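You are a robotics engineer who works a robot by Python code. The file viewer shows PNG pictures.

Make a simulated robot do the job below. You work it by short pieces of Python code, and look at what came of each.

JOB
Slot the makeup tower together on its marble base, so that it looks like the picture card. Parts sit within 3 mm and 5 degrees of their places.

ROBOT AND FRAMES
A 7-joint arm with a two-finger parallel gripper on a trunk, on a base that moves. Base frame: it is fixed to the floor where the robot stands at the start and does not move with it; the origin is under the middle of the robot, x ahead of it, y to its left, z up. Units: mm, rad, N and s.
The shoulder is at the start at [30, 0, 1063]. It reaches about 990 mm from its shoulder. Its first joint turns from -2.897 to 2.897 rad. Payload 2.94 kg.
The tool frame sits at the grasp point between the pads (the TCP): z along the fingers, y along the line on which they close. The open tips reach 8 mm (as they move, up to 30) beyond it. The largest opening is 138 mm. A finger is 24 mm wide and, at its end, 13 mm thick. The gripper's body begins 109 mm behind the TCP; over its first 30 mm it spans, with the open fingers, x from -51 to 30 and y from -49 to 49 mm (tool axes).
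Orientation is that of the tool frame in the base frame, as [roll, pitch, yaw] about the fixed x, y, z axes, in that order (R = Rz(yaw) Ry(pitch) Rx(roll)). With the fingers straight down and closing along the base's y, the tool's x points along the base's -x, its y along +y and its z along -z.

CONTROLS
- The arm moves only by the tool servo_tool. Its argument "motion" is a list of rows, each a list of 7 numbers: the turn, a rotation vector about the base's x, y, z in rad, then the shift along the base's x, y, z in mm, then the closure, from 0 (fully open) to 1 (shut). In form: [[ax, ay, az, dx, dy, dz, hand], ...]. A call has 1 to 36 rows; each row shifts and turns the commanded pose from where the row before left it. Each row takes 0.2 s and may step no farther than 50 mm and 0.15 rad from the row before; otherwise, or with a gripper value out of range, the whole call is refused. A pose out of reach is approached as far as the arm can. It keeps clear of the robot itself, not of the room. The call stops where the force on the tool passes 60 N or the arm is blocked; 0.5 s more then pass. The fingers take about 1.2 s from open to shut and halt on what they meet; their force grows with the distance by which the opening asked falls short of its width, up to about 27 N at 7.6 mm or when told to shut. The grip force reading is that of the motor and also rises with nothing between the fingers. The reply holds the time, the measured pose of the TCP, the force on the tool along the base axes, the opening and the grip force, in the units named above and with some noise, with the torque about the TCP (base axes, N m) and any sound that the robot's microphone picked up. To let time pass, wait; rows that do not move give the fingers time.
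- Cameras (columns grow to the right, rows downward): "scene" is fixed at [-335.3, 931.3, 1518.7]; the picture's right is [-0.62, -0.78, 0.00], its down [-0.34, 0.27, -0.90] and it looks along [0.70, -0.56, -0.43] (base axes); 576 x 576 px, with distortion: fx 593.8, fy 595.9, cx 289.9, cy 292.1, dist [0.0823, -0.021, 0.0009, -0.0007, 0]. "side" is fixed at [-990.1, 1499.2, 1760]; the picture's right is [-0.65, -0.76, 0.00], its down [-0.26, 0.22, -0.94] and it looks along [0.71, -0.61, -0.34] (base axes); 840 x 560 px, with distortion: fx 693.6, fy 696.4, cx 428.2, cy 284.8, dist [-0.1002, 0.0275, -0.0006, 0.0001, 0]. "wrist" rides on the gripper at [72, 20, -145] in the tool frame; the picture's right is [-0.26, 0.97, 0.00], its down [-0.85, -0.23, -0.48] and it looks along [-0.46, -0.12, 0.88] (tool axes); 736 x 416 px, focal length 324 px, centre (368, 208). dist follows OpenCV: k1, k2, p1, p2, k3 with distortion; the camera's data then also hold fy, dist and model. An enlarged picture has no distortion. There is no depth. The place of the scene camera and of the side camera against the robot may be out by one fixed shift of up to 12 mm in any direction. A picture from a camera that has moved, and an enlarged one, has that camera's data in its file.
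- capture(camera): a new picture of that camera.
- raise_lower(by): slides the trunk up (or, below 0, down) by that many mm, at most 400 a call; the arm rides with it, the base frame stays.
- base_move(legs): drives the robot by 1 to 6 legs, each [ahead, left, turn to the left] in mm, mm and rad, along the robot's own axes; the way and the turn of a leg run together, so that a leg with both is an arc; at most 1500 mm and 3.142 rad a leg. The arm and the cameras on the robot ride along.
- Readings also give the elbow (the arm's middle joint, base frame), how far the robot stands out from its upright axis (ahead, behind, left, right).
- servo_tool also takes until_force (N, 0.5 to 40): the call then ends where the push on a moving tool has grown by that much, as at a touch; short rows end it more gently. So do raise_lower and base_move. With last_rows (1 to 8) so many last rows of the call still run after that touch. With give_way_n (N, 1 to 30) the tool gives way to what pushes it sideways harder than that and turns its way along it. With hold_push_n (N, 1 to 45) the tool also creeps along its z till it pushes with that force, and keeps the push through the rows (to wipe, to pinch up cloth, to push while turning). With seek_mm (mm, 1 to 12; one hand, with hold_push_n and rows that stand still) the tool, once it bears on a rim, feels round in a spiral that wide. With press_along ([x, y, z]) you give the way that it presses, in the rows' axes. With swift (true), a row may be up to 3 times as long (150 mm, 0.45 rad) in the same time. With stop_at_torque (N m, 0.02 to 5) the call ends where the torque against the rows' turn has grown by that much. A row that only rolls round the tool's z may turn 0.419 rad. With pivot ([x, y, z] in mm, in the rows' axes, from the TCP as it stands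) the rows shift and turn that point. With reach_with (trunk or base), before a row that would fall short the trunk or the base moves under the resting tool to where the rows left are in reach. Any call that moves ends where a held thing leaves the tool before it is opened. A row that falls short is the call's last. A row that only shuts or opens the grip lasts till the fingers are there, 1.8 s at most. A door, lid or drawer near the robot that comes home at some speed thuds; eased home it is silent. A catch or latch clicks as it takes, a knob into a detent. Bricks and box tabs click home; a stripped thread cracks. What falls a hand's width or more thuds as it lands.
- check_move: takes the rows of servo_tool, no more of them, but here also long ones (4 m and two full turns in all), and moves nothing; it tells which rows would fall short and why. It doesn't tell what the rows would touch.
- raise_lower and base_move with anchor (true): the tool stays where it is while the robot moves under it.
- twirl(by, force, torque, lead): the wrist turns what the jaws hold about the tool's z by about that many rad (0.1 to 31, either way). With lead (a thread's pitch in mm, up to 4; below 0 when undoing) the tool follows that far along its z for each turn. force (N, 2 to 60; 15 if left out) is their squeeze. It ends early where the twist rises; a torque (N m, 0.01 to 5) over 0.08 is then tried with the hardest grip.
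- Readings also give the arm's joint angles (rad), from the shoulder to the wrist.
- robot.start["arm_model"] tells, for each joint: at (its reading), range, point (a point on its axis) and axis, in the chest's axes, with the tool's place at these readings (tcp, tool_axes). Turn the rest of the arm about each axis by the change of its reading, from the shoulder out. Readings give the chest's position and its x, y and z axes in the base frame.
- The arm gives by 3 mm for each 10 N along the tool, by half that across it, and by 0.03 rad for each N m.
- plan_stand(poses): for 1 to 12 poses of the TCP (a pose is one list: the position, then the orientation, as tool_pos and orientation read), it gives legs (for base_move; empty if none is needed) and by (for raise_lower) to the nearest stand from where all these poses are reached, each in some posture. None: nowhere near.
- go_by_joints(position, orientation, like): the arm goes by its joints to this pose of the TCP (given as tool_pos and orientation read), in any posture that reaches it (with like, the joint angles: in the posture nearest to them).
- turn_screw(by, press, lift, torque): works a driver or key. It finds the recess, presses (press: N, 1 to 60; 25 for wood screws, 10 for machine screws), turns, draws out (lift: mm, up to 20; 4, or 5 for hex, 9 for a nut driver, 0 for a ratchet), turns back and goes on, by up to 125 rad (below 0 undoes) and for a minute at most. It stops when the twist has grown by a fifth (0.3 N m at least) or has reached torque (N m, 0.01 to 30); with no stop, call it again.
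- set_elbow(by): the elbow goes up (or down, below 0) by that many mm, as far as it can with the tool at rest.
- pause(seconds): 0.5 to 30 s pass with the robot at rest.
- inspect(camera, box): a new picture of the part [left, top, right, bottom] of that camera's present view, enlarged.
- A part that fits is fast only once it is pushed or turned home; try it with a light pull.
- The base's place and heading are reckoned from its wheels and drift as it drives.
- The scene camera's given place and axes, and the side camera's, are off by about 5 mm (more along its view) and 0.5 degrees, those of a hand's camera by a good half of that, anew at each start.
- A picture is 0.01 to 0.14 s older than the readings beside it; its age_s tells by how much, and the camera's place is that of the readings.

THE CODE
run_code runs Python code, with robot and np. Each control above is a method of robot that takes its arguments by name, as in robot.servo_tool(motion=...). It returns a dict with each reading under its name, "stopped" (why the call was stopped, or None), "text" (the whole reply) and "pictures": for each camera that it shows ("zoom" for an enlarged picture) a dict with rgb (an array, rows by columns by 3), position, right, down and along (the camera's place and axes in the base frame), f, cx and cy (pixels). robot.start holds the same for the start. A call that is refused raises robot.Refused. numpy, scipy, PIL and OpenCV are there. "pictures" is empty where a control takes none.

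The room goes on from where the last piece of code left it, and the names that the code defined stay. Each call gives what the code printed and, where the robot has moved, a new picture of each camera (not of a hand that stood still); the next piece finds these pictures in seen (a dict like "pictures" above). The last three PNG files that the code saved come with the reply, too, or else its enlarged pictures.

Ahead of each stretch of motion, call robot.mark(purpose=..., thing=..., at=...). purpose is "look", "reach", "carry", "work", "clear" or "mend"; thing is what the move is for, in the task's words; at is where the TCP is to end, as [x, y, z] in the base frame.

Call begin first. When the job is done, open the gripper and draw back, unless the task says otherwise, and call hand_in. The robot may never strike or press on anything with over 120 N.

Request:
begin()

```text
The code runs in /workdir/runs/start0.
time: 0.0
tool_pos: [397.0, -247.3, 1099.0]
orientation: [-3.141, 0.0, -3.141]
ft_force: [0.0, 0.9, -0.5]
ft_torque: [0.0, 0.02, 0.02]
opening: 137.9
finger_force: 0.0
joint angles: [0.55, 0.166, -0.052, 1.62, 0.009, 1.356, -0.602]
elbow: [106.4, -52.3, 1411.6]
trunk travel left (down, up): [-283.0, 171.0]
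robot x, y, heading: [-1.6, -0.2, -0.001]
stands out: [448.0, 283.0, 283.0, 341.0]
chest position: [-0.8, -1.5, 1062.3]
chest axes: [[1.0, 0.0, 0.0], [0.0, 1.0, 0.0], [0.0, 0.0, 1.0]]
at 0 s; pictures: scene, wrist, side
```

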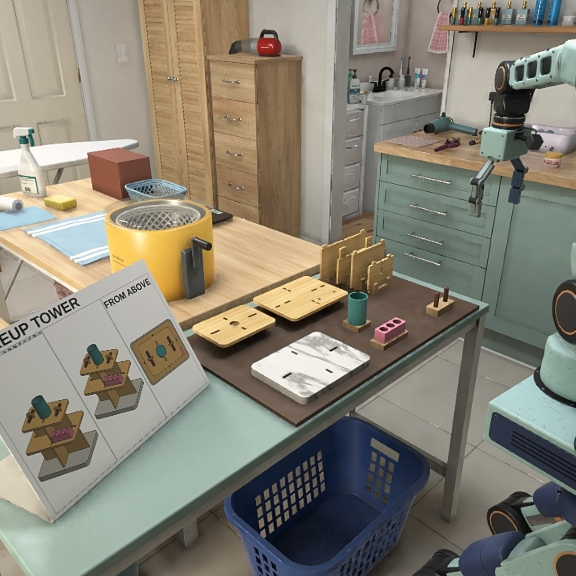

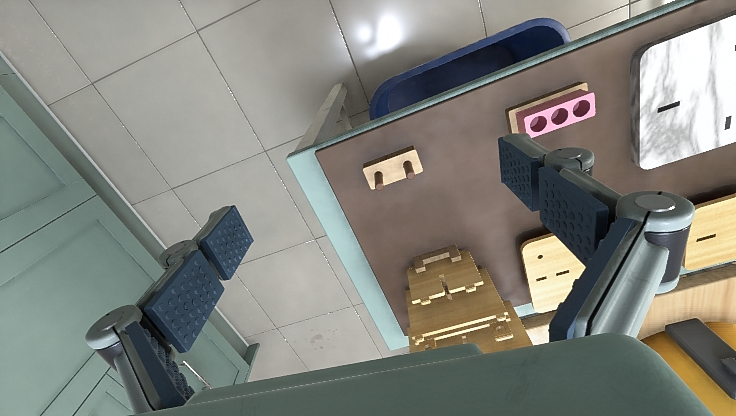

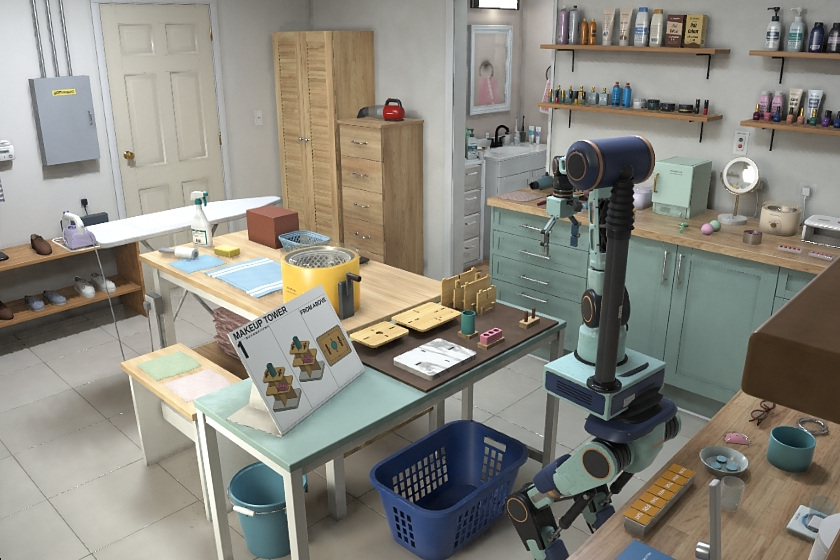

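```python
from PIL import Image
import json
def save(r,name):
    p=r['pictures']; k=list(p)[0]
    Image.fromarray(p[k]['rgb']).save(name); return p[k]
z1=save(robot.inspect(camera='scene',box=[0,250,220,530]),'a.png')
z2=save(robot.inspect(camera='scene',box=[10,380,110,490]),'b.png')
z3=save(robot.inspect(camera='scene',box=[70,310,200,430]),'c.png')
print({k:v for k,v in z1.items() if k!='rgb'}, z1['rgb'].shape)
print(robot.start.keys()); print(robot.start['arm_model'])
```

```text
{'position': array([-335.3,  931.3, 1518.7]), 'right': array([-0.6249, -0.7807,  0.    ]), 'down': array([-0.339 ,  0.2714, -0.9008]), 'along': array([ 0.7032, -0.5629, -0.4342]), 'f': 1241.4, 'cx': 602.9, 'cy': 87.5, 'age_s': 0.023} (576, 576, 3)
dict_keys(['stopped', 'text', 'time', 'tool_pos', 'orientation', 'ft_force', 'ft_torque', 'opening', 'finger_force', 'joint angles', 'elbow', 'trunk travel left (down, up)', 'robot x, y, heading', 'stands out', 'chest position', 'chest axes', 'pictures', 'arm_model'])
{'at': [0.54926, 0.1665, -0.05219, 1.61932, 0.00873, 1.35612, -0.60249], 'range': [[-2.86234, 2.86234], [-1.46608, 2.05949], [-2.56563, 2.56563], [0.03491, 2.56563], [-2.86234, 2.86234], [-2.00713, 2.00713], [-3.00197, 3.00197]], 'point': [[30.0, 0.0, -140.0], [30.0, 0.0, 0.0], [45.3, -9.3, 106.5], [108.7, -50.2, 349.4], [205.0, -116.1, 358.9], [396.6, -247.9, 308.2], [396.6, -247.9, 238.2]], 'axis': [[0.0, 0.0, -1.0], [0.522, 0.8529, 0.0], [0.1413, -0.0865, 0.9862], [0.5651, 0.825, -0.0086], [0.805, -0.5537, -0.2131], [0.5667, 0.8239, -0.0001], [-0.0001, -0.0001, -1.0]], 'slides': [False, False, False, False, False, False, False], 'tcp': [396.6, -247.9, 36.2], 'tool_axes': [[-1.0, 0.0, 0.0001], [0.0, 1.0, -0.0001], [-0.0001, -0.0001, -1.0]]}
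at 0 s; pictures: a.png, b.png, c.png
```

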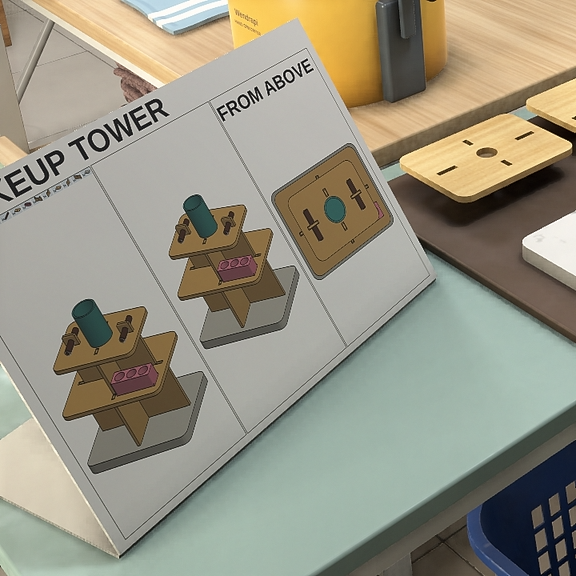

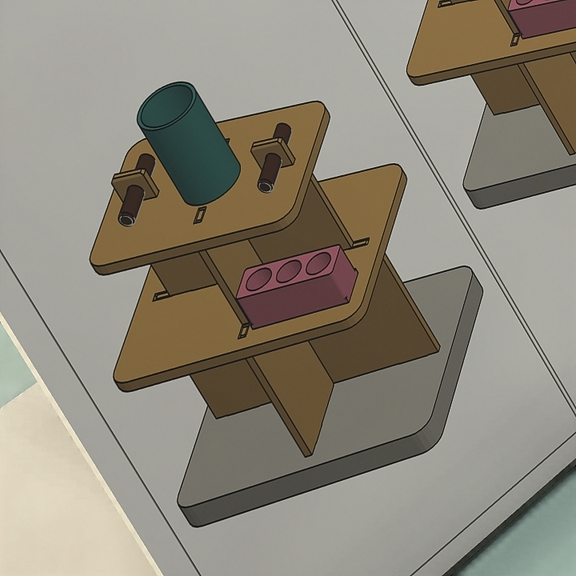

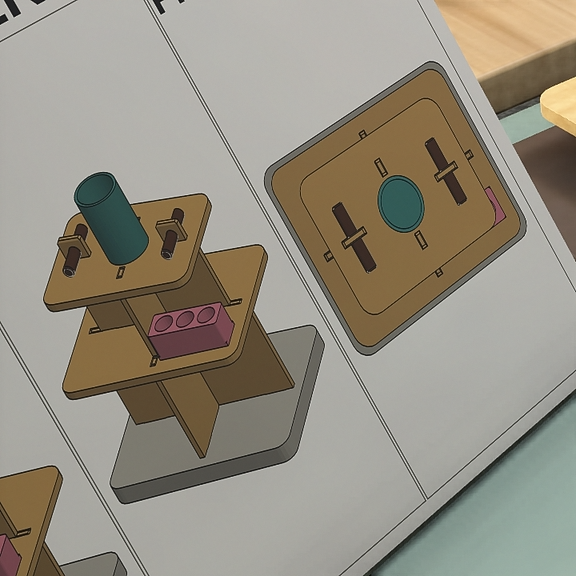

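```python
z1=save(robot.inspect(camera='scene',box=[305,215,405,315]),'a.png')
z2=save(robot.inspect(camera='scene',box=[185,250,355,370]),'b.png')
z3=save(robot.inspect(camera='scene',box=[335,270,465,370]),'c.png')
Z_rack,Z_shelves,Z_small=z1,z2,z3
```

```text
at 0 s; pictures: a.png, b.png, c.png
```

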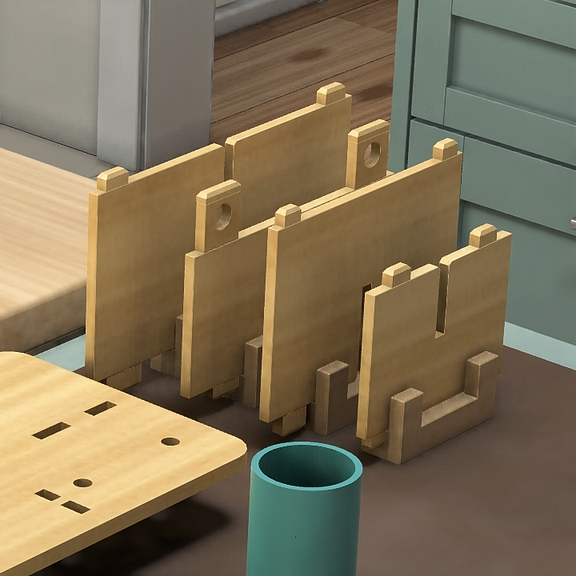

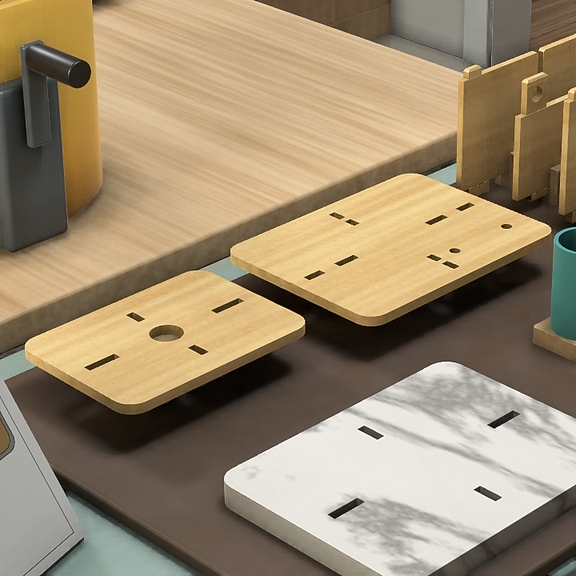

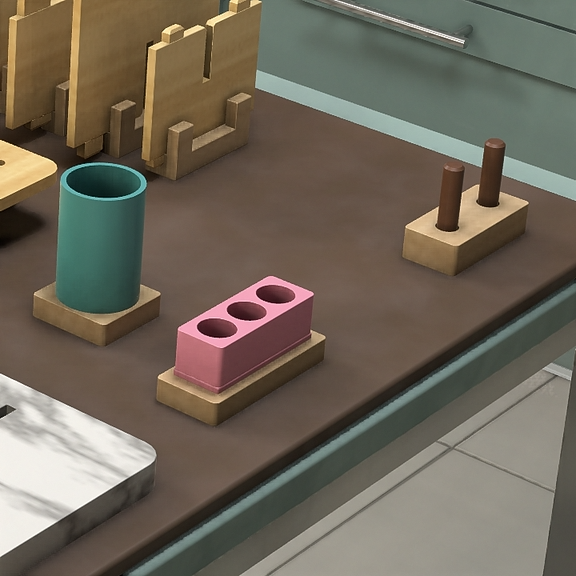

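```python
z1=save(robot.inspect(camera='side',box=[220,280,370,440]),'a.png')
z2=save(robot.inspect(camera='scene',box=[245,305,375,425]),'b.png')
z3=save(robot.inspect(camera='scene',box=[0,300,70,370]),'c.png')
Z_base=z2
```

```text
at 0 s; pictures: a.png, b.png, c.png
```

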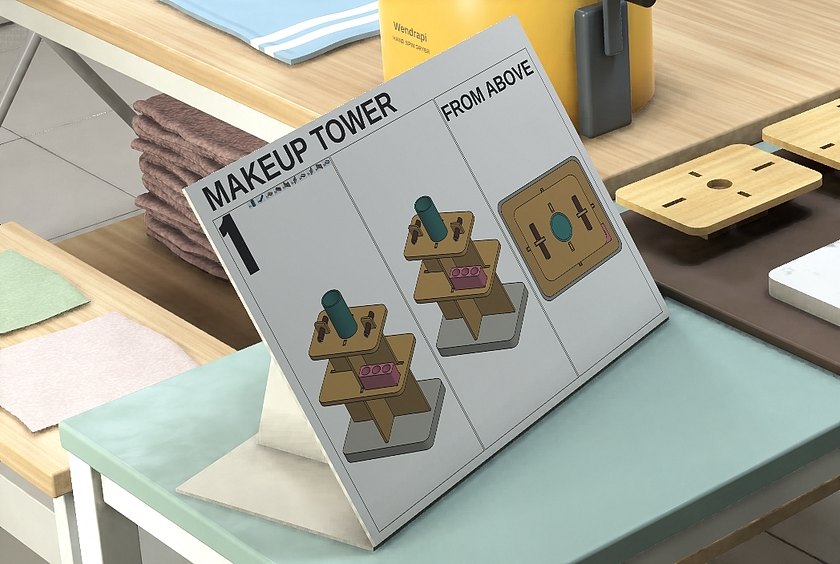

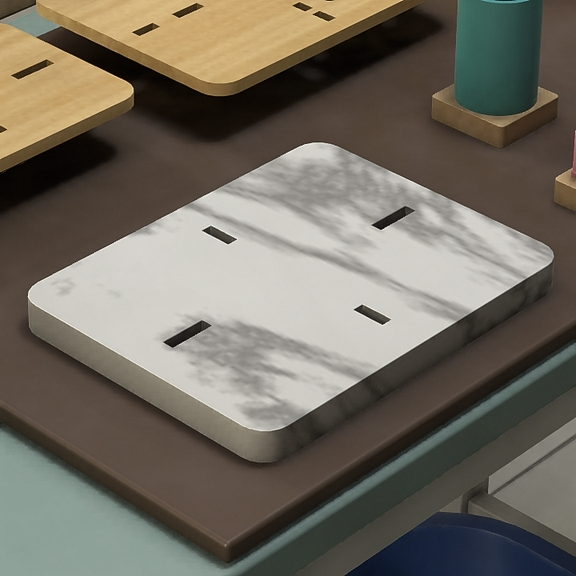

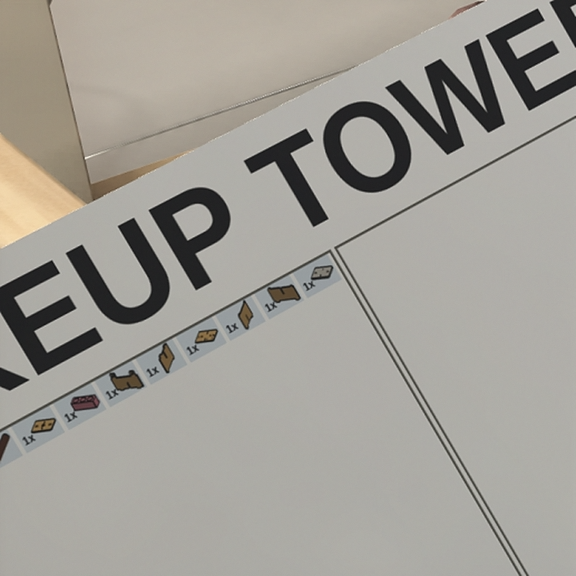

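```python
W0=robot.start['pictures']['wrist']
print({k:v for k,v in W0.items() if k!='rgb'})
print({k:v for k,v in robot.start['pictures']['scene'].items() if k!='rgb'})
Wz1=save(robot.inspect(camera='wrist',box=[390,225,620,360]),'a.png')
Wz2=save(robot.inspect(camera='wrist',box=[490,10,736,180]),'b.png')
Sd1=save(robot.inspect(camera='side',box=[340,250,560,400]),'c.png')
for z in (Wz1,Wz2,Sd1): print({k:v for k,v in z.items() if k!='rgb'}, z['rgb'].shape)
```

```text
{'position': array([ 325.3, -228. , 1245.2]), 'right': array([2.621e-01, 9.651e-01, 2.000e-04]), 'down': array([ 0.8483, -0.2305,  0.4767]), 'along': array([ 0.46  , -0.1247, -0.8791]), 'f': 324.0, 'cx': 368.0, 'cy': 208.0, 'age_s': 0.025}
{'position': array([-335.3,  931.3, 1518.7]), 'right': array([-0.6249, -0.7807,  0.    ]), 'down': array([-0.339 ,  0.2714, -0.9008]), 'along': array([ 0.7032, -0.5629, -0.4342]), 'f': 593.8, 'cx': 289.9, 'cy': 292.1, 'fy': 595.9, 'dist': array([ 0.0823, -0.021 ,  0.0009, -0.0007,  0.    ]), 'model': 'radial', 'age_s': 0.023}
{'position': array([ 325.3, -228. , 1245.2]), 'right': array([2.621e-01, 9.651e-01, 2.000e-04]), 'down': array([ 0.8483, -0.2305,  0.4767]), 'along': array([ 0.46  , -0.1247, -0.8791]), 'f': 998.5, 'cx': -54.2, 'cy': -52.4, 'age_s': 0.025} (416, 736, 3)
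{'position': array([ 325.3, -228. , 1245.2]), 'right': array([2.621e-01, 9.651e-01, 2.000e-04]), 'down': array([ 0.8483, -0.2305,  0.4767]), 'along': array([ 0.46  , -0.1247, -0.8791]), 'f': 792.9, 'cx': -164.5, 'cy': 484.5, 'age_s': 0.025} (416, 736, 3)
{'position': array([-990.1, 1499.2, 1760. ]), 'right': array([-0.6493, -0.7606,  0.    ]), 'down': array([-0.26  ,  0.2219, -0.9398]), 'along': array([ 0.7148, -0.6102, -0.3418]), 'f': 2604.6, 'cx': 337.3, 'cy': 130.5, 'age_s': 0.028} (564, 840, 3)
at 0 s; pictures: a.png, b.png, c.png
```

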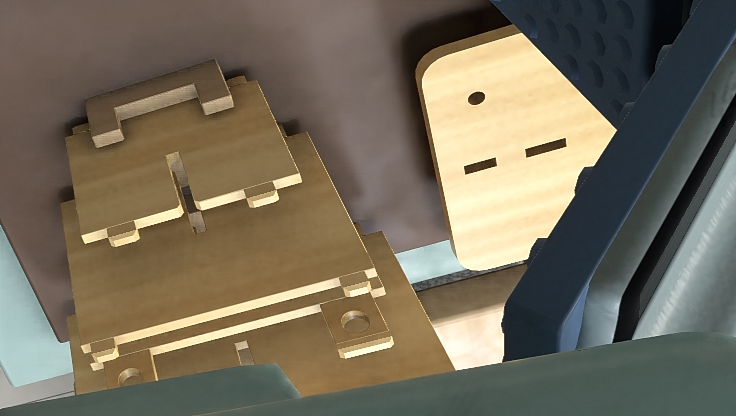

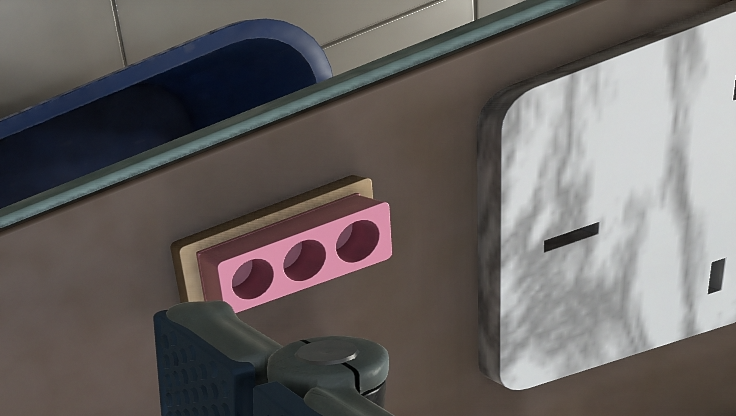

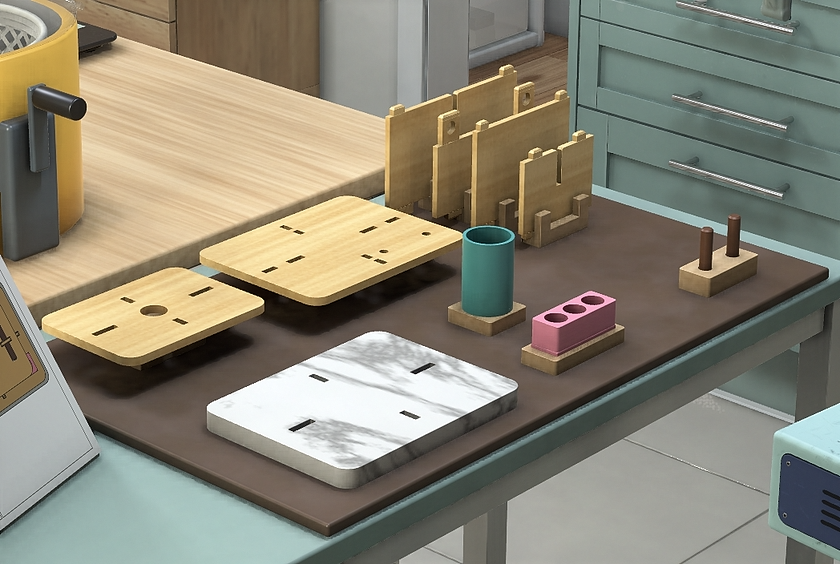

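```python
import cv2
from scipy.spatial.transform import Rotation as Rot
from scipy.optimize import least_squares
np.set_printoptions(precision=2,suppress=True,linewidth=160)
def ray(c,u,v):
    d=c['along']+c['right']*(u-c['cx'])/c['f']+c['down']*(v-c['cy'])/c.get('fy',c['f'])
    return np.array(c['position'],float),d/np.linalg.norm(d)
def onz(c,u,v,z):
    o,d=ray(c,u,v); return o+d*(z-o[2])/d[2]
def onplane(c,u,v,p,n):
    o,d=ray(c,u,v); n=np.array(n,float); return o+d*((np.array(p)-o)@n)/(d@n)
def proj(c,P):
    q=np.array(P,float)-c['position']; z=q@c['along']
    return np.stack([c['cx']+c['f']*(q@c['right'])/z, c['cy']+c.get('fy',c['f'])*(q@c['down'])/z],-1)
def tri(*obs):
    A=np.zeros((3,3));b=np.zeros(3);rs=[ray(*o) for o in obs]
    for o,d in rs:
        M=np.eye(3)-np.outer(d,d);A+=M;b+=M@o
    P=np.linalg.solve(A,b)
    return P,np.array([np.linalg.norm(np.cross(P-o,d)) for o,d in rs])
print('base slot -y',tri((Z_base,393,218),(Wz2,571.5,237)), tri((Z_base,393,218),(Wz2,571.5,237),(Sd1,423,368)))
print('base slot +x',tri((Z_base,220,235),(Wz2,716.5,276)))
print('pink mid',tri((Z_small,246,310.5),(Wz2,305,260)))
print('pink +y',tri((Z_small,216,327),(Wz2,357,241)))
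print('pink -y',tri((Z_small,275,294),(Wz2,253,279)))
print('shelf hole',tri((Z_rack,170.5,441),(Wz1,476.5,98)))
print('shelf slot out',tri((Z_rack,100.5,408),(Wz1,480.5,166)))
print('shelf slot in',tri((Z_rack,51,430),(Wz1,546,147.5)))
print('front panel tab +y',tri((Z_rack,397,266),(Wz1,263.5,201)))
print('front panel tab -y',tri((Z_rack,484,227),(Wz1,124,240)))
print('2nd panel tab +y',tri((Z_rack,288,207),(Wz1,357,290)))
print('2nd panel tab -y',tri((Z_rack,446,141),(Wz1,106,357)))
print('3rd panel tab +y',tri((Z_rack,218,186),(Wz1,366,350)))
print('pin1',tri((Z_small,454,165),(W0,411,177)))
print('pin2',tri((Z_small,495,143),(W0,379.5,187)))
```

```text
base slot -y (array([509.98, 126.12, 814.3 ]), array([0.82, 0.82])) (array([508.96, 126.36, 810.5 ]), array([4.42, 2.16, 6.23]))
base slot +x (array([553.02, 205.76, 813.94]), array([0.85, 0.85]))
pink mid (array([476.39, -22.44, 839.28]), array([0.98, 0.98]))
pink +y (array([473.84,   2.86, 839.05]), array([1.26, 1.26]))
pink -y (array([479.26, -48.08, 839.35]), array([0.89, 0.89]))
shelf hole (array([696.75, -47.57, 835.26]), array([1.68, 1.68]))
shelf slot out (array([743.73, -46.22, 835.09]), array([1.72, 1.72]))
shelf slot in (array([740.14, -12.62, 834.91]), array([1.84, 1.84]))
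front panel tab +y (array([ 677.1 , -170.35,  896.3 ]), array([1.89, 1.89]))
front panel tab -y (array([ 683.89, -236.98,  896.79]), array([2., 2.]))
2nd panel tab +y (array([ 719.16, -139.1 ,  920.07]), array([2.35, 2.35]))
2nd panel tab -y (array([ 731.15, -258.24,  921.48]), array([2.17, 2.17]))
3rd panel tab +y (array([ 764.71, -137.12,  917.13]), array([2.28, 2.28]))
pin1 (array([ 498.52, -217.3 ,  858.26]), array([0.14, 0.14]))
pin2 (array([ 502.21, -259.9 ,  858.01]), array([0.62, 0.62]))
at 0 s; pictures: none, as the robot has not moved
```

```python
Z_mid=save(robot.inspect(camera='scene',box=[250,250,350,350]),'a.png')
Z_top=save(robot.inspect(camera='scene',box=[186,280,282,376]),'b.png')
Sd_rack=save(robot.inspect(camera='side',box=[400,250,540,343]),'c.png')
for n,(u,v) in dict(my=(393,218),py=(186.5,334),px=(220,235),mx=(372,314.5)).items(): print('base',n,onz(Z_base,u,v,814))
for n,(u,v) in dict(a=(372,223),b=(404,206),c=(415,211),d=(383,230),e=(202,231),f=(212,226),g=(237,239),h=(227,244)).items(): print('base',n,onz(Z_base,u,v,814))
```

```text
base my [511.52 125.49 814.  ]
base py [494.38 274.75 814.  ]
base px [554.24 205.49 814.  ]
base mx [451.5 194.2 814. ]
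base a [514.61 137.24 814.  ]
base b [516.81 112.94 814.  ]
base c [509.56 111.9  814.  ]
base d [506.   137.45 814.  ]
base e [563.   210.21 814.  ]
base f [563.6  203.16 814.  ]
base g [545.85 201.18 814.  ]
base h [545.31 208.18 814.  ]
at 0 s; pictures: a.png, b.png, c.png
```

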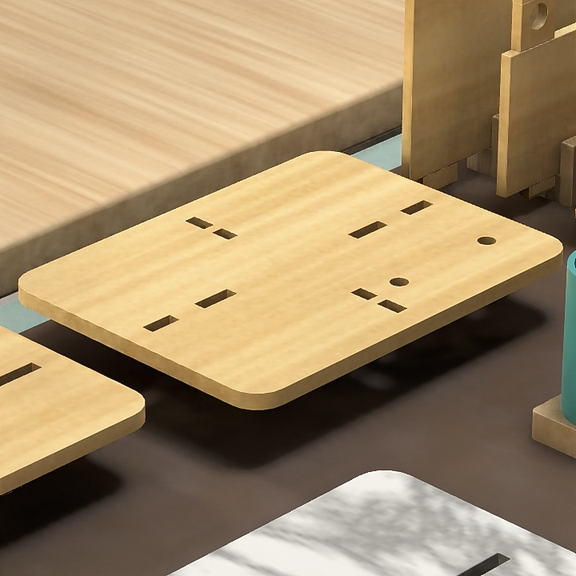

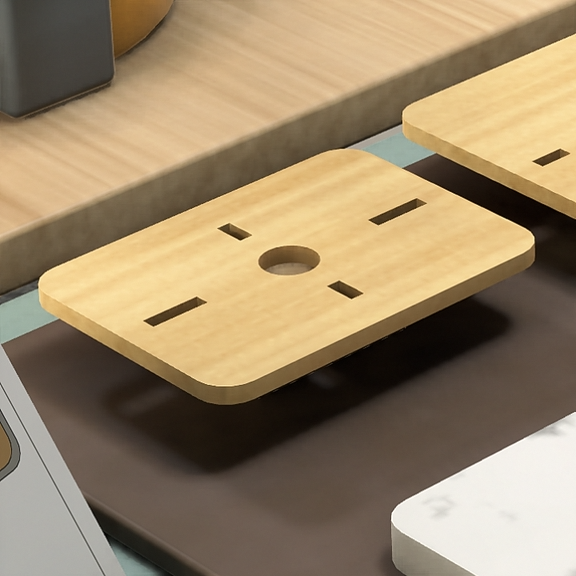

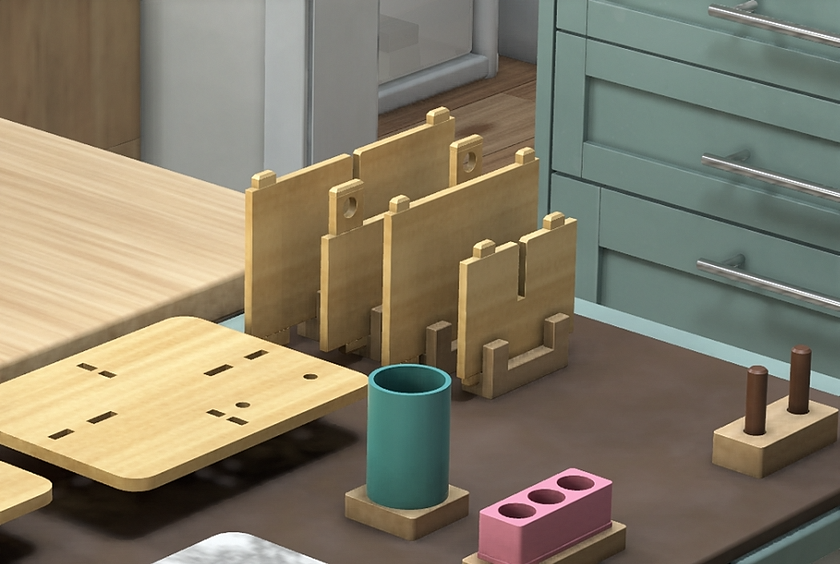

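```python
def rect(c,org,ex,ey,xr,yr,s=4,grid=10,name=None):
    ex=np.array(ex,float);ey=np.array(ey,float)
    xs=np.arange(xr[0],xr[1],1/s);ys=np.arange(yr[1],yr[0],-1/s)
    X,Y=np.meshgrid(xs,ys)
    P=np.array(org,float)+X[...,None]*ex+Y[...,None]*ey
    uv=proj(c,P).astype(np.float32)
    im=cv2.remap(np.ascontiguousarray(c['rgb']),uv[...,0],uv[...,1],cv2.INTER_CUBIC)
    raw=im.copy()
    if grid:
        ov=im.copy()
        for x in range(int(np.ceil(xr[0]/grid))*grid,int(xr[1]),grid):
            u=int(round((x-xr[0])*s));cv2.line(ov,(u,0),(u,im.shape[0]),(255,0,0) if x==0 else (0,120,255),1)
        for y in range(int(np.ceil(yr[0]/grid))*grid,int(yr[1]),grid):
            v=int(round((yr[1]-y)*s));cv2.line(ov,(0,v),(im.shape[1],v),(255,0,0) if y==0 else (0,120,255),1)
        im=cv2.addWeighted(ov,.35,im,.65,0)
        g2=grid*(2 if grid*s<45 else 1)
        for x in range(int(np.ceil(xr[0]/g2))*g2,int(xr[1]),g2): cv2.putText(im,str(x),(int((x-xr[0])*s)-8,12),0,.4,(255,255,255),1)
        for y in range(int(np.ceil(yr[0]/g2))*g2,int(yr[1]),g2): cv2.putText(im,str(y),(0,int((yr[1]-y)*s)+4),0,.4,(255,255,255),1)
    if name: Image.fromarray(im).save(name)
    return raw
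def ax(t): return np.array([np.cos(t),np.sin(t),0]),np.array([-np.sin(t),np.cos(t),0])
for n,(u,v) in dict(myo=(416.5,207.5),myi=(367.5,229.5),pyi=(216,298.5),pyo=(161,323),pxo=(198,223),pxi=(225,234),mxi=(364,294),mxo=(392,306),h1=(399,282),h2=(486,240.5)).items(): print('mid',n,onz(Z_mid,u,v,835))
for n,(u,v) in dict(my=(397.5,211),py=(175,311),px=(234.5,231.5),mx=(345.5,289.5),c=(289,260)).items(): print('top',n,onz(Z_top,u,v,835))
e1,e2=ax(0.112)
rect(Z_base,[502.9,200,814],-e2,e1,(-130,130),(-110,110),name='a.png')
e1,e2=ax(0.105)
rect(Z_mid,[736,38,835],-e2,e1,(-130,130),(-110,110),name='b.png')
rect(Z_top,onz(Z_top,289,260,835),-e2,e1,(-110,110),(-90,90),name='c.png');
```

```text
mid myo [746.83 -47.48 835.  ]
mid myi [743.03 -13.79 835.  ]
mid pyi [731.12  85.47 835.  ]
mid pyo [727.45 119.22 835.  ]
mid pxo [797.7   43.27 835.  ]
mid pxi [780.57  40.85 835.  ]
mid mxi [693.33  31.1  835.  ]
mid mxo [676.56  29.16 835.  ]
mid h1 [692.64  10.95 835.  ]
mid h2 [699.97 -48.75 835.  ]
top my [728.4  197.77 835.  ]
top py [714.84 312.99 835.  ]
top px [755.11 259.38 835.  ]
top mx [687.62 251.72 835.  ]
top c [721.45 255.57 835.  ]
at 0 s; pictures: a.png, b.png, c.png
```

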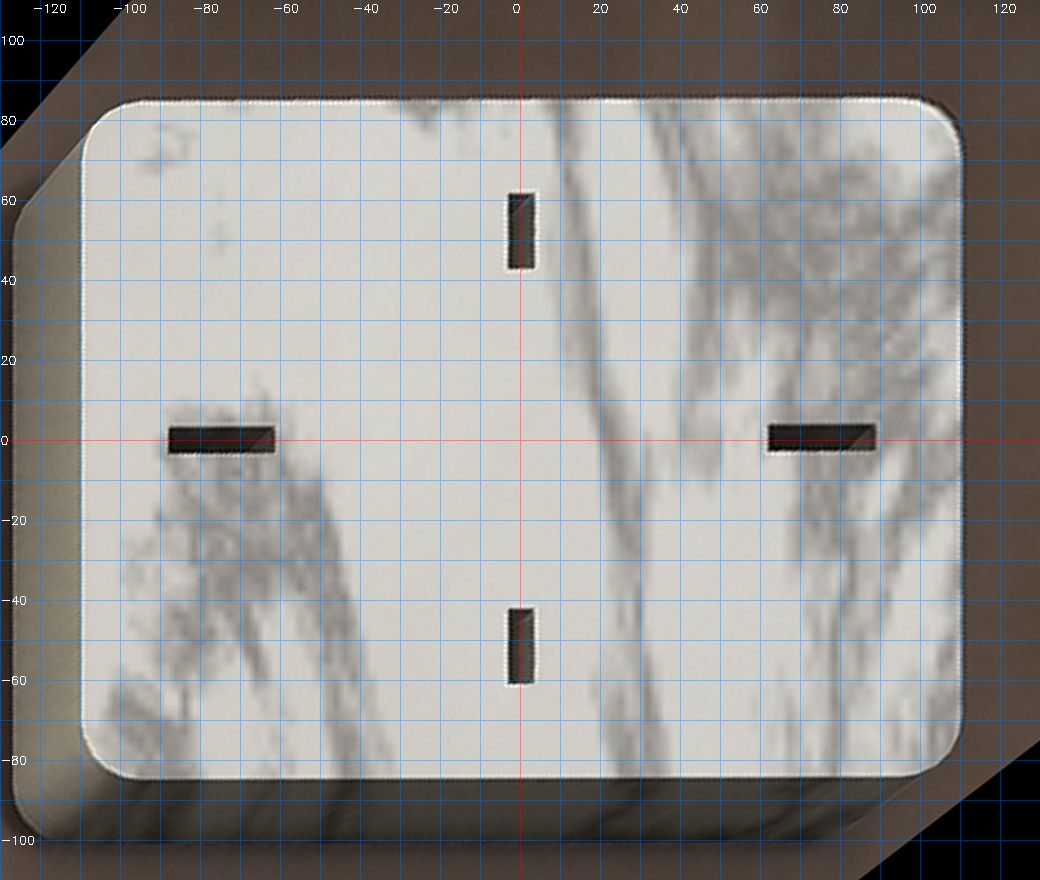

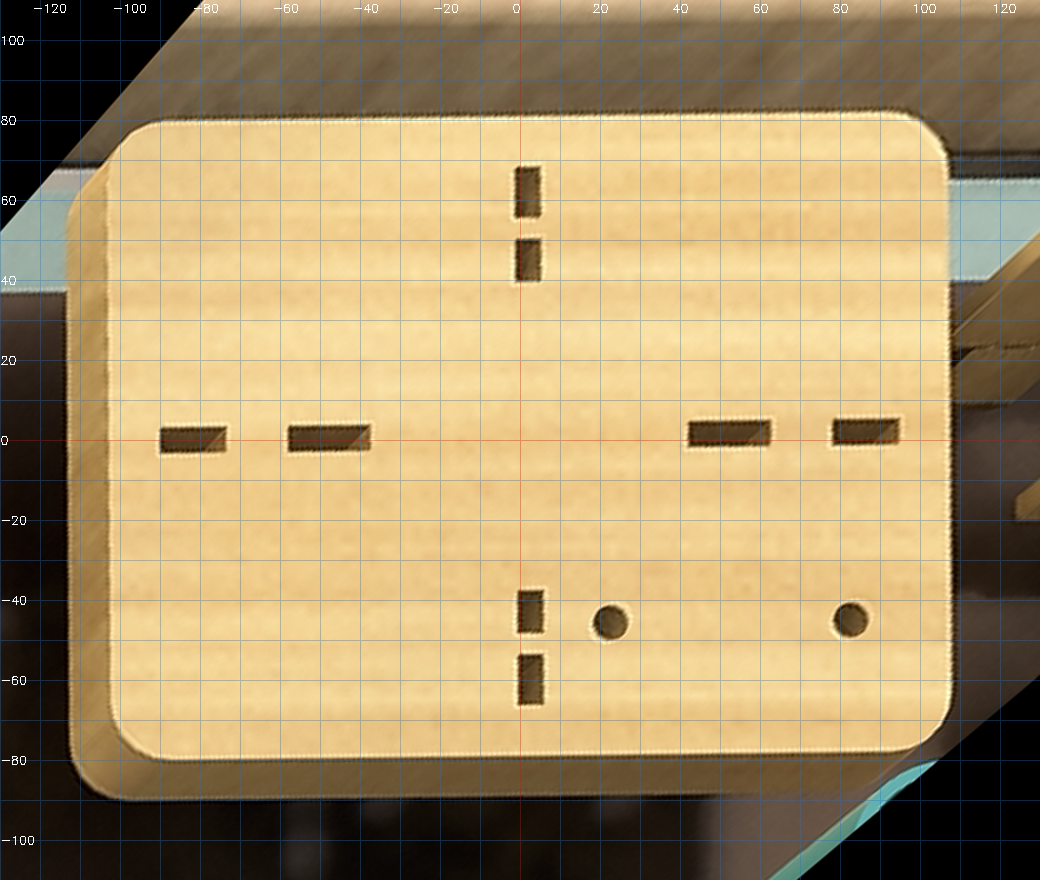

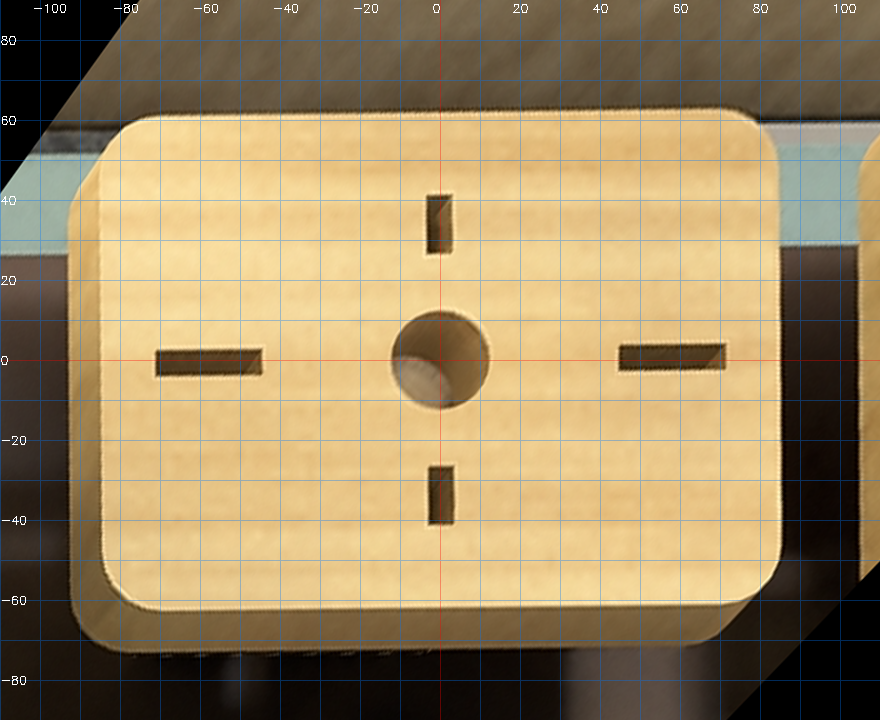

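```python
TH=0.115
e1,e2=ax(TH); ez=np.array([0,0,1.])
C0=np.array([502.9+.4,200-.3,814])
def loc(P): 
    d=np.array(P)-C0; return np.array([d@e1,d@e2,P[2]])
for n,(u,v,z) in dict(f1=(397,266,896.5),f2=(484,227,896.5),s1=(288,207,920.5),s2=(446,141,920.5),t1=(218,186,917),t2=(369,125,917),r1=(113,170,920.5),r2=(331,85,920.5)).items():
    P=onz(Z_rack,u,v,z);print(n,P,loc(P))
ims=[]
for a in (130,175,220,265):
    pass
```

```text
f1 [ 680.23 -171.96  896.5 ] [ 133.12 -389.51  896.5 ]
f2 [ 688.02 -239.68  896.5 ] [ 133.08 -457.67  896.5 ]
s1 [ 723.06 -141.2   920.5 ] [ 179.19 -363.87  920.5 ]
s2 [ 737.23 -263.11  920.5 ] [ 179.28 -486.6   920.5 ]
t1 [ 769.62 -140.28  917.  ] [ 225.55 -368.3   917.  ]
t2 [ 783.25 -256.58  917.  ] [ 225.75 -485.39  917.  ]
r1 [ 810.14 -109.03  920.5 ] [ 269.39 -341.9   920.5 ]
r2 [ 830.26 -276.52  920.5 ] [ 270.15 -510.59  920.5 ]
at 0 s; pictures: none, as the robot has not moved
```

```python
def glob(a,b,z): return np.array([*(C0+a*e1+b*e2)[:2],z])
ims=[]
for i,(a,b) in enumerate([(133.1,-423.6),(179.2,-425.2),(225.6,-426.8),(269.8,-426.2)]):
    rect(Z_rack,glob(a-3,b,800),-e2,ez,(-110,110),(-20,135),s=4,name=f't{i}.png')
    ims.append(np.array(Image.open(f't{i}.png')))
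Image.fromarray(np.vstack(ims[:2])).save('a.png');Image.fromarray(np.vstack(ims[2:])).save('b.png')
# card
zc=robot.inspect(camera='scene',box=[110,305,206,401])['pictures']['zoom']
Image.fromarray(zc['rgb']).save('c.png')
```

```text
at 0 s; pictures: a.png, b.png, c.png
```

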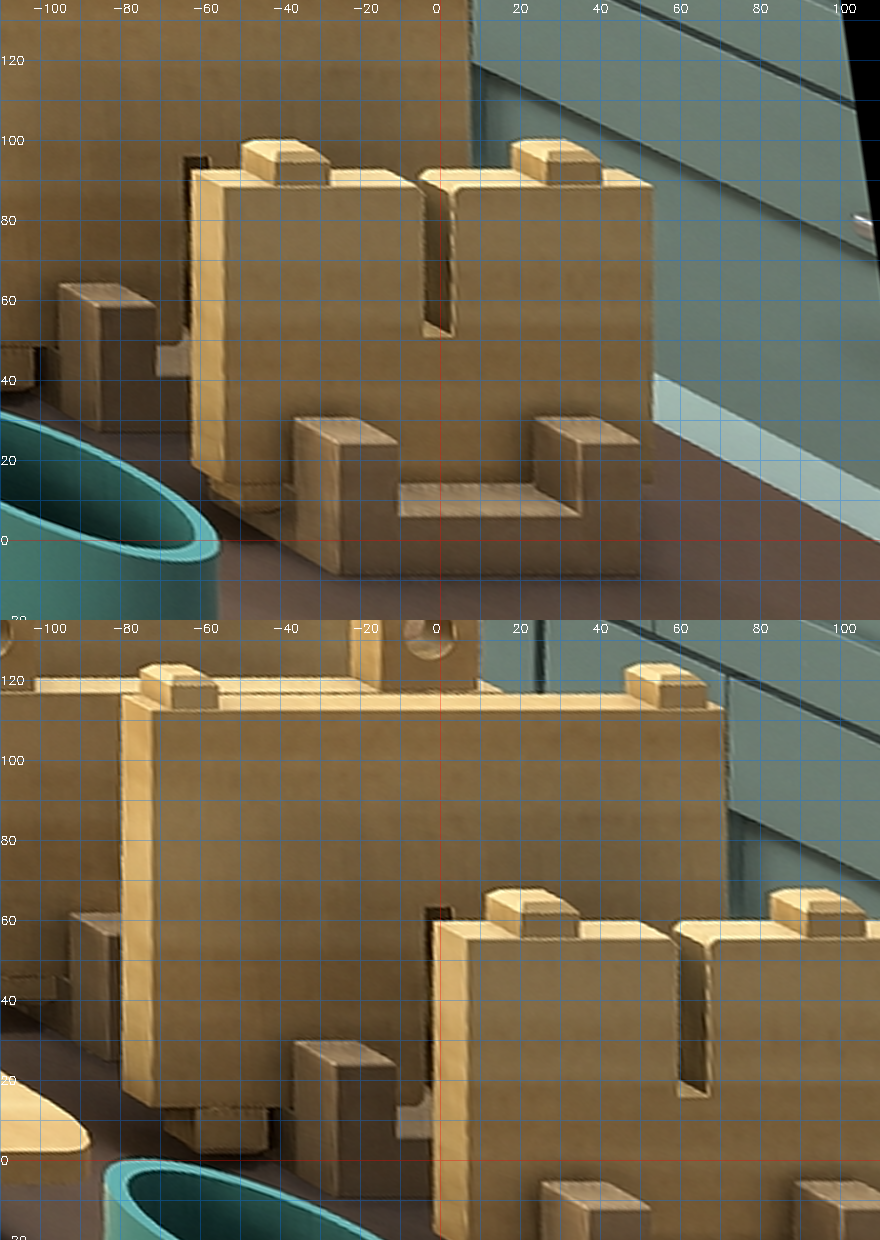

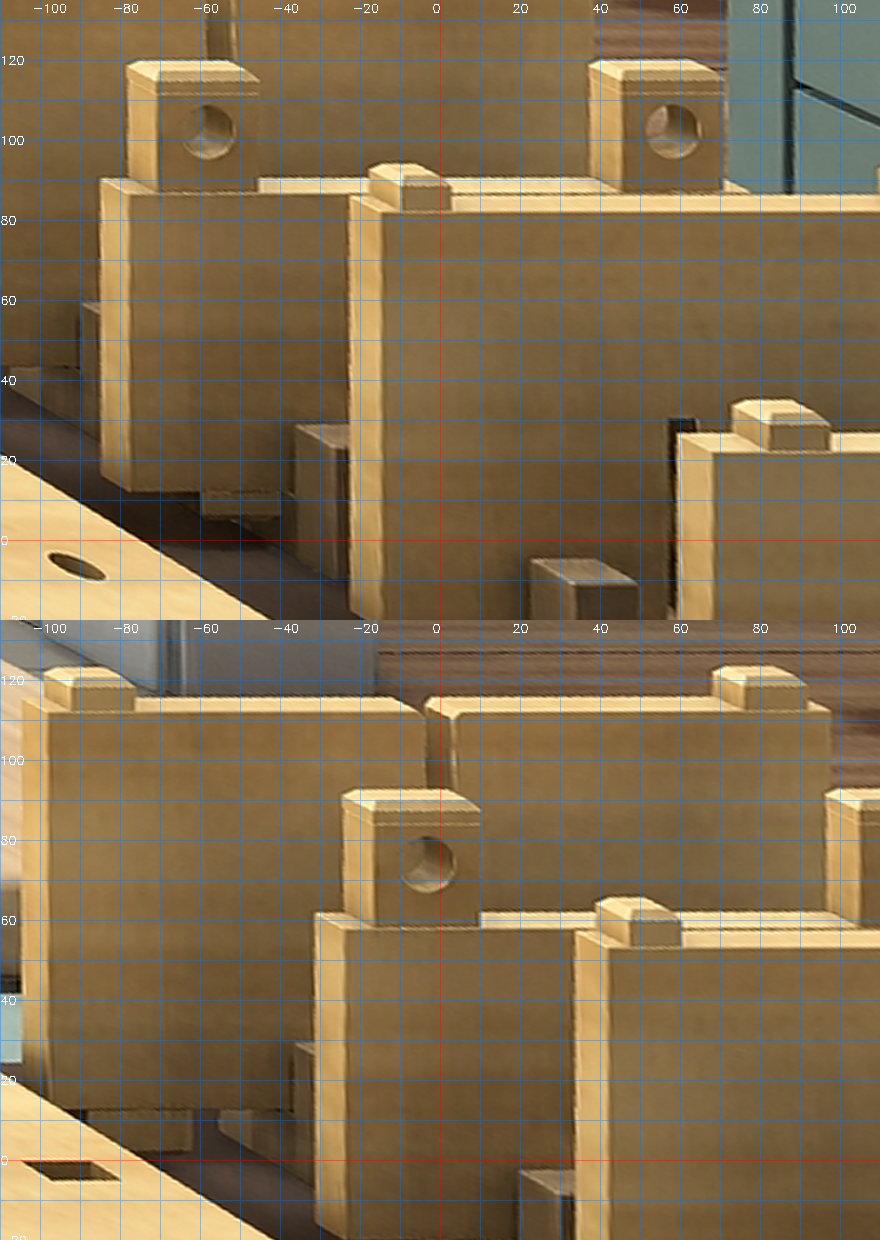

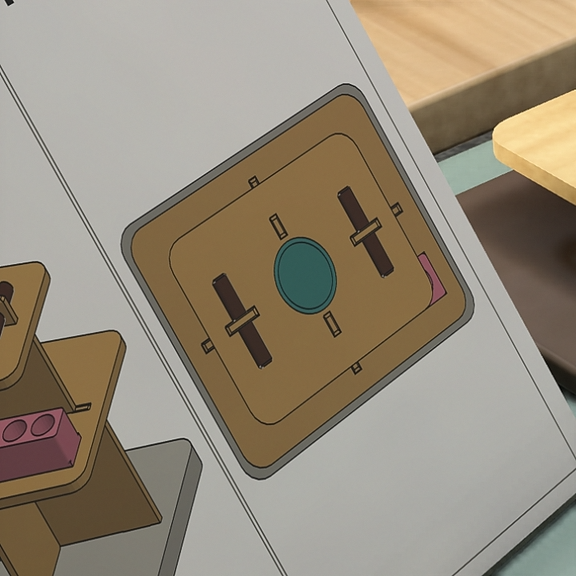

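```python
G1=save(robot.inspect(camera='scene',box=[430,50,576,225]),'a.png')
G2=save(robot.inspect(camera='scene',box=[450,125,550,225]),'b.png')
G3=save(robot.inspect(camera='side',box=[490,150,650,260]),'c.png')
P=onz(Z_small,103,181,880);print(P,loc(P))
print(tri((Z_small,103,181),(Sd_rack,409.5,378)))
for z in (810,815,820): 
    P=onz(Z_small,98,296,z);print(P,loc(P))
for z in (870,875,880,885): 
    P=onz(Z_small,103.5,181,z);print(P,loc(P))
```

```text
[578.41 -13.39 880.  ] [  50.16 -220.3   880.  ]
(array([ 674.13, -112.04,  813.08]), array([0.24, 0.24]))
[575.85 -11.83 810.  ] [  47.8  -218.46  810.  ]
[569.42  -5.18 815.  ] [  42.17 -211.11  815.  ]
[562.99   1.47 820.  ] [  36.55 -203.77  820.  ]
[592.54 -28.4  870.  ] [  62.48 -236.83  870.  ]
[585.39 -21.   875.  ] [  56.22 -228.66  875.  ]
[578.24 -13.6  880.  ] [  49.97 -220.49  880.  ]
[571.09  -6.2  885.  ] [  43.71 -212.32  885.  ]
at 0 s; pictures: a.png, b.png, c.png
```

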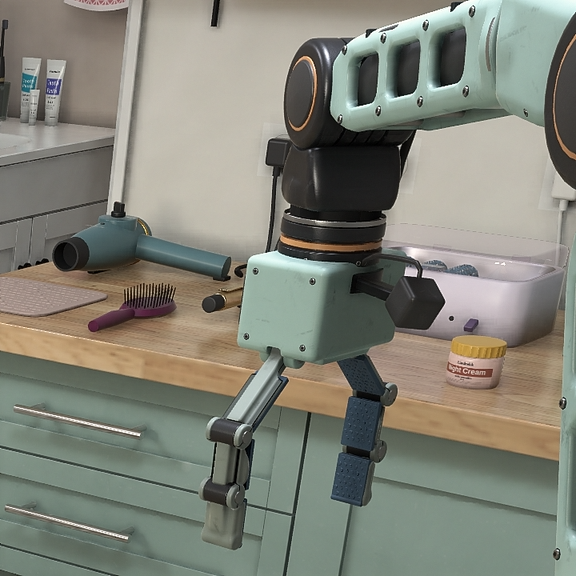

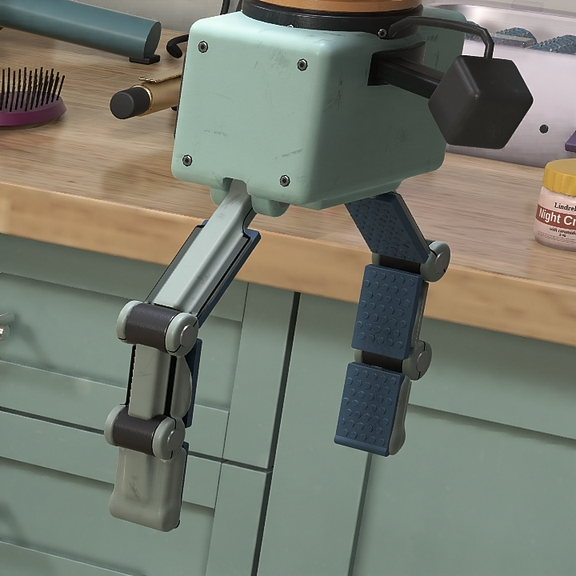

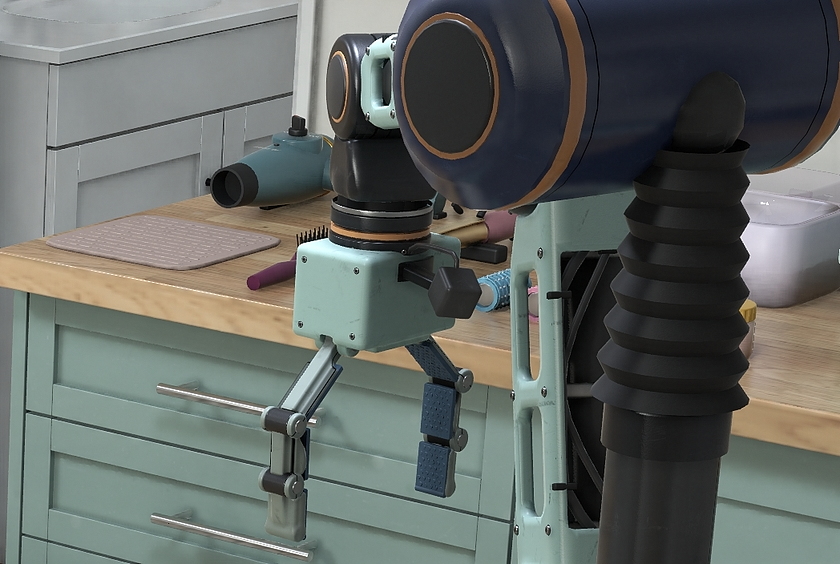

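```python
T0=np.array(robot.start['tool_pos'])
rect(G2,T0+[0,-69,0],[-1,0,0],ez,(-60,60),(-30,130),s=5,name='a.png')
rect(G1,T0+[-12,0,0],[0,-1,0],ez,(-130,130),(-30,330),s=3,name='b.png')
rect(W0,T0+[0,-69,0],[-1,0,0],ez,(-60,60),(-30,130),s=5,name='t0.png')
rect(W0,T0+[0,69,0],[-1,0,0],ez,(-60,60),(-30,130),s=5,name='t1.png')
Image.fromarray(np.hstack([np.array(Image.open(f't{i}.png')) for i in (0,1)])).save('c.png')
for n in 'abc': Image.open(n+'.png').copy().save(n+'2.png')
```

```text
at 0 s; pictures: a2.png, b2.png, c2.png
```

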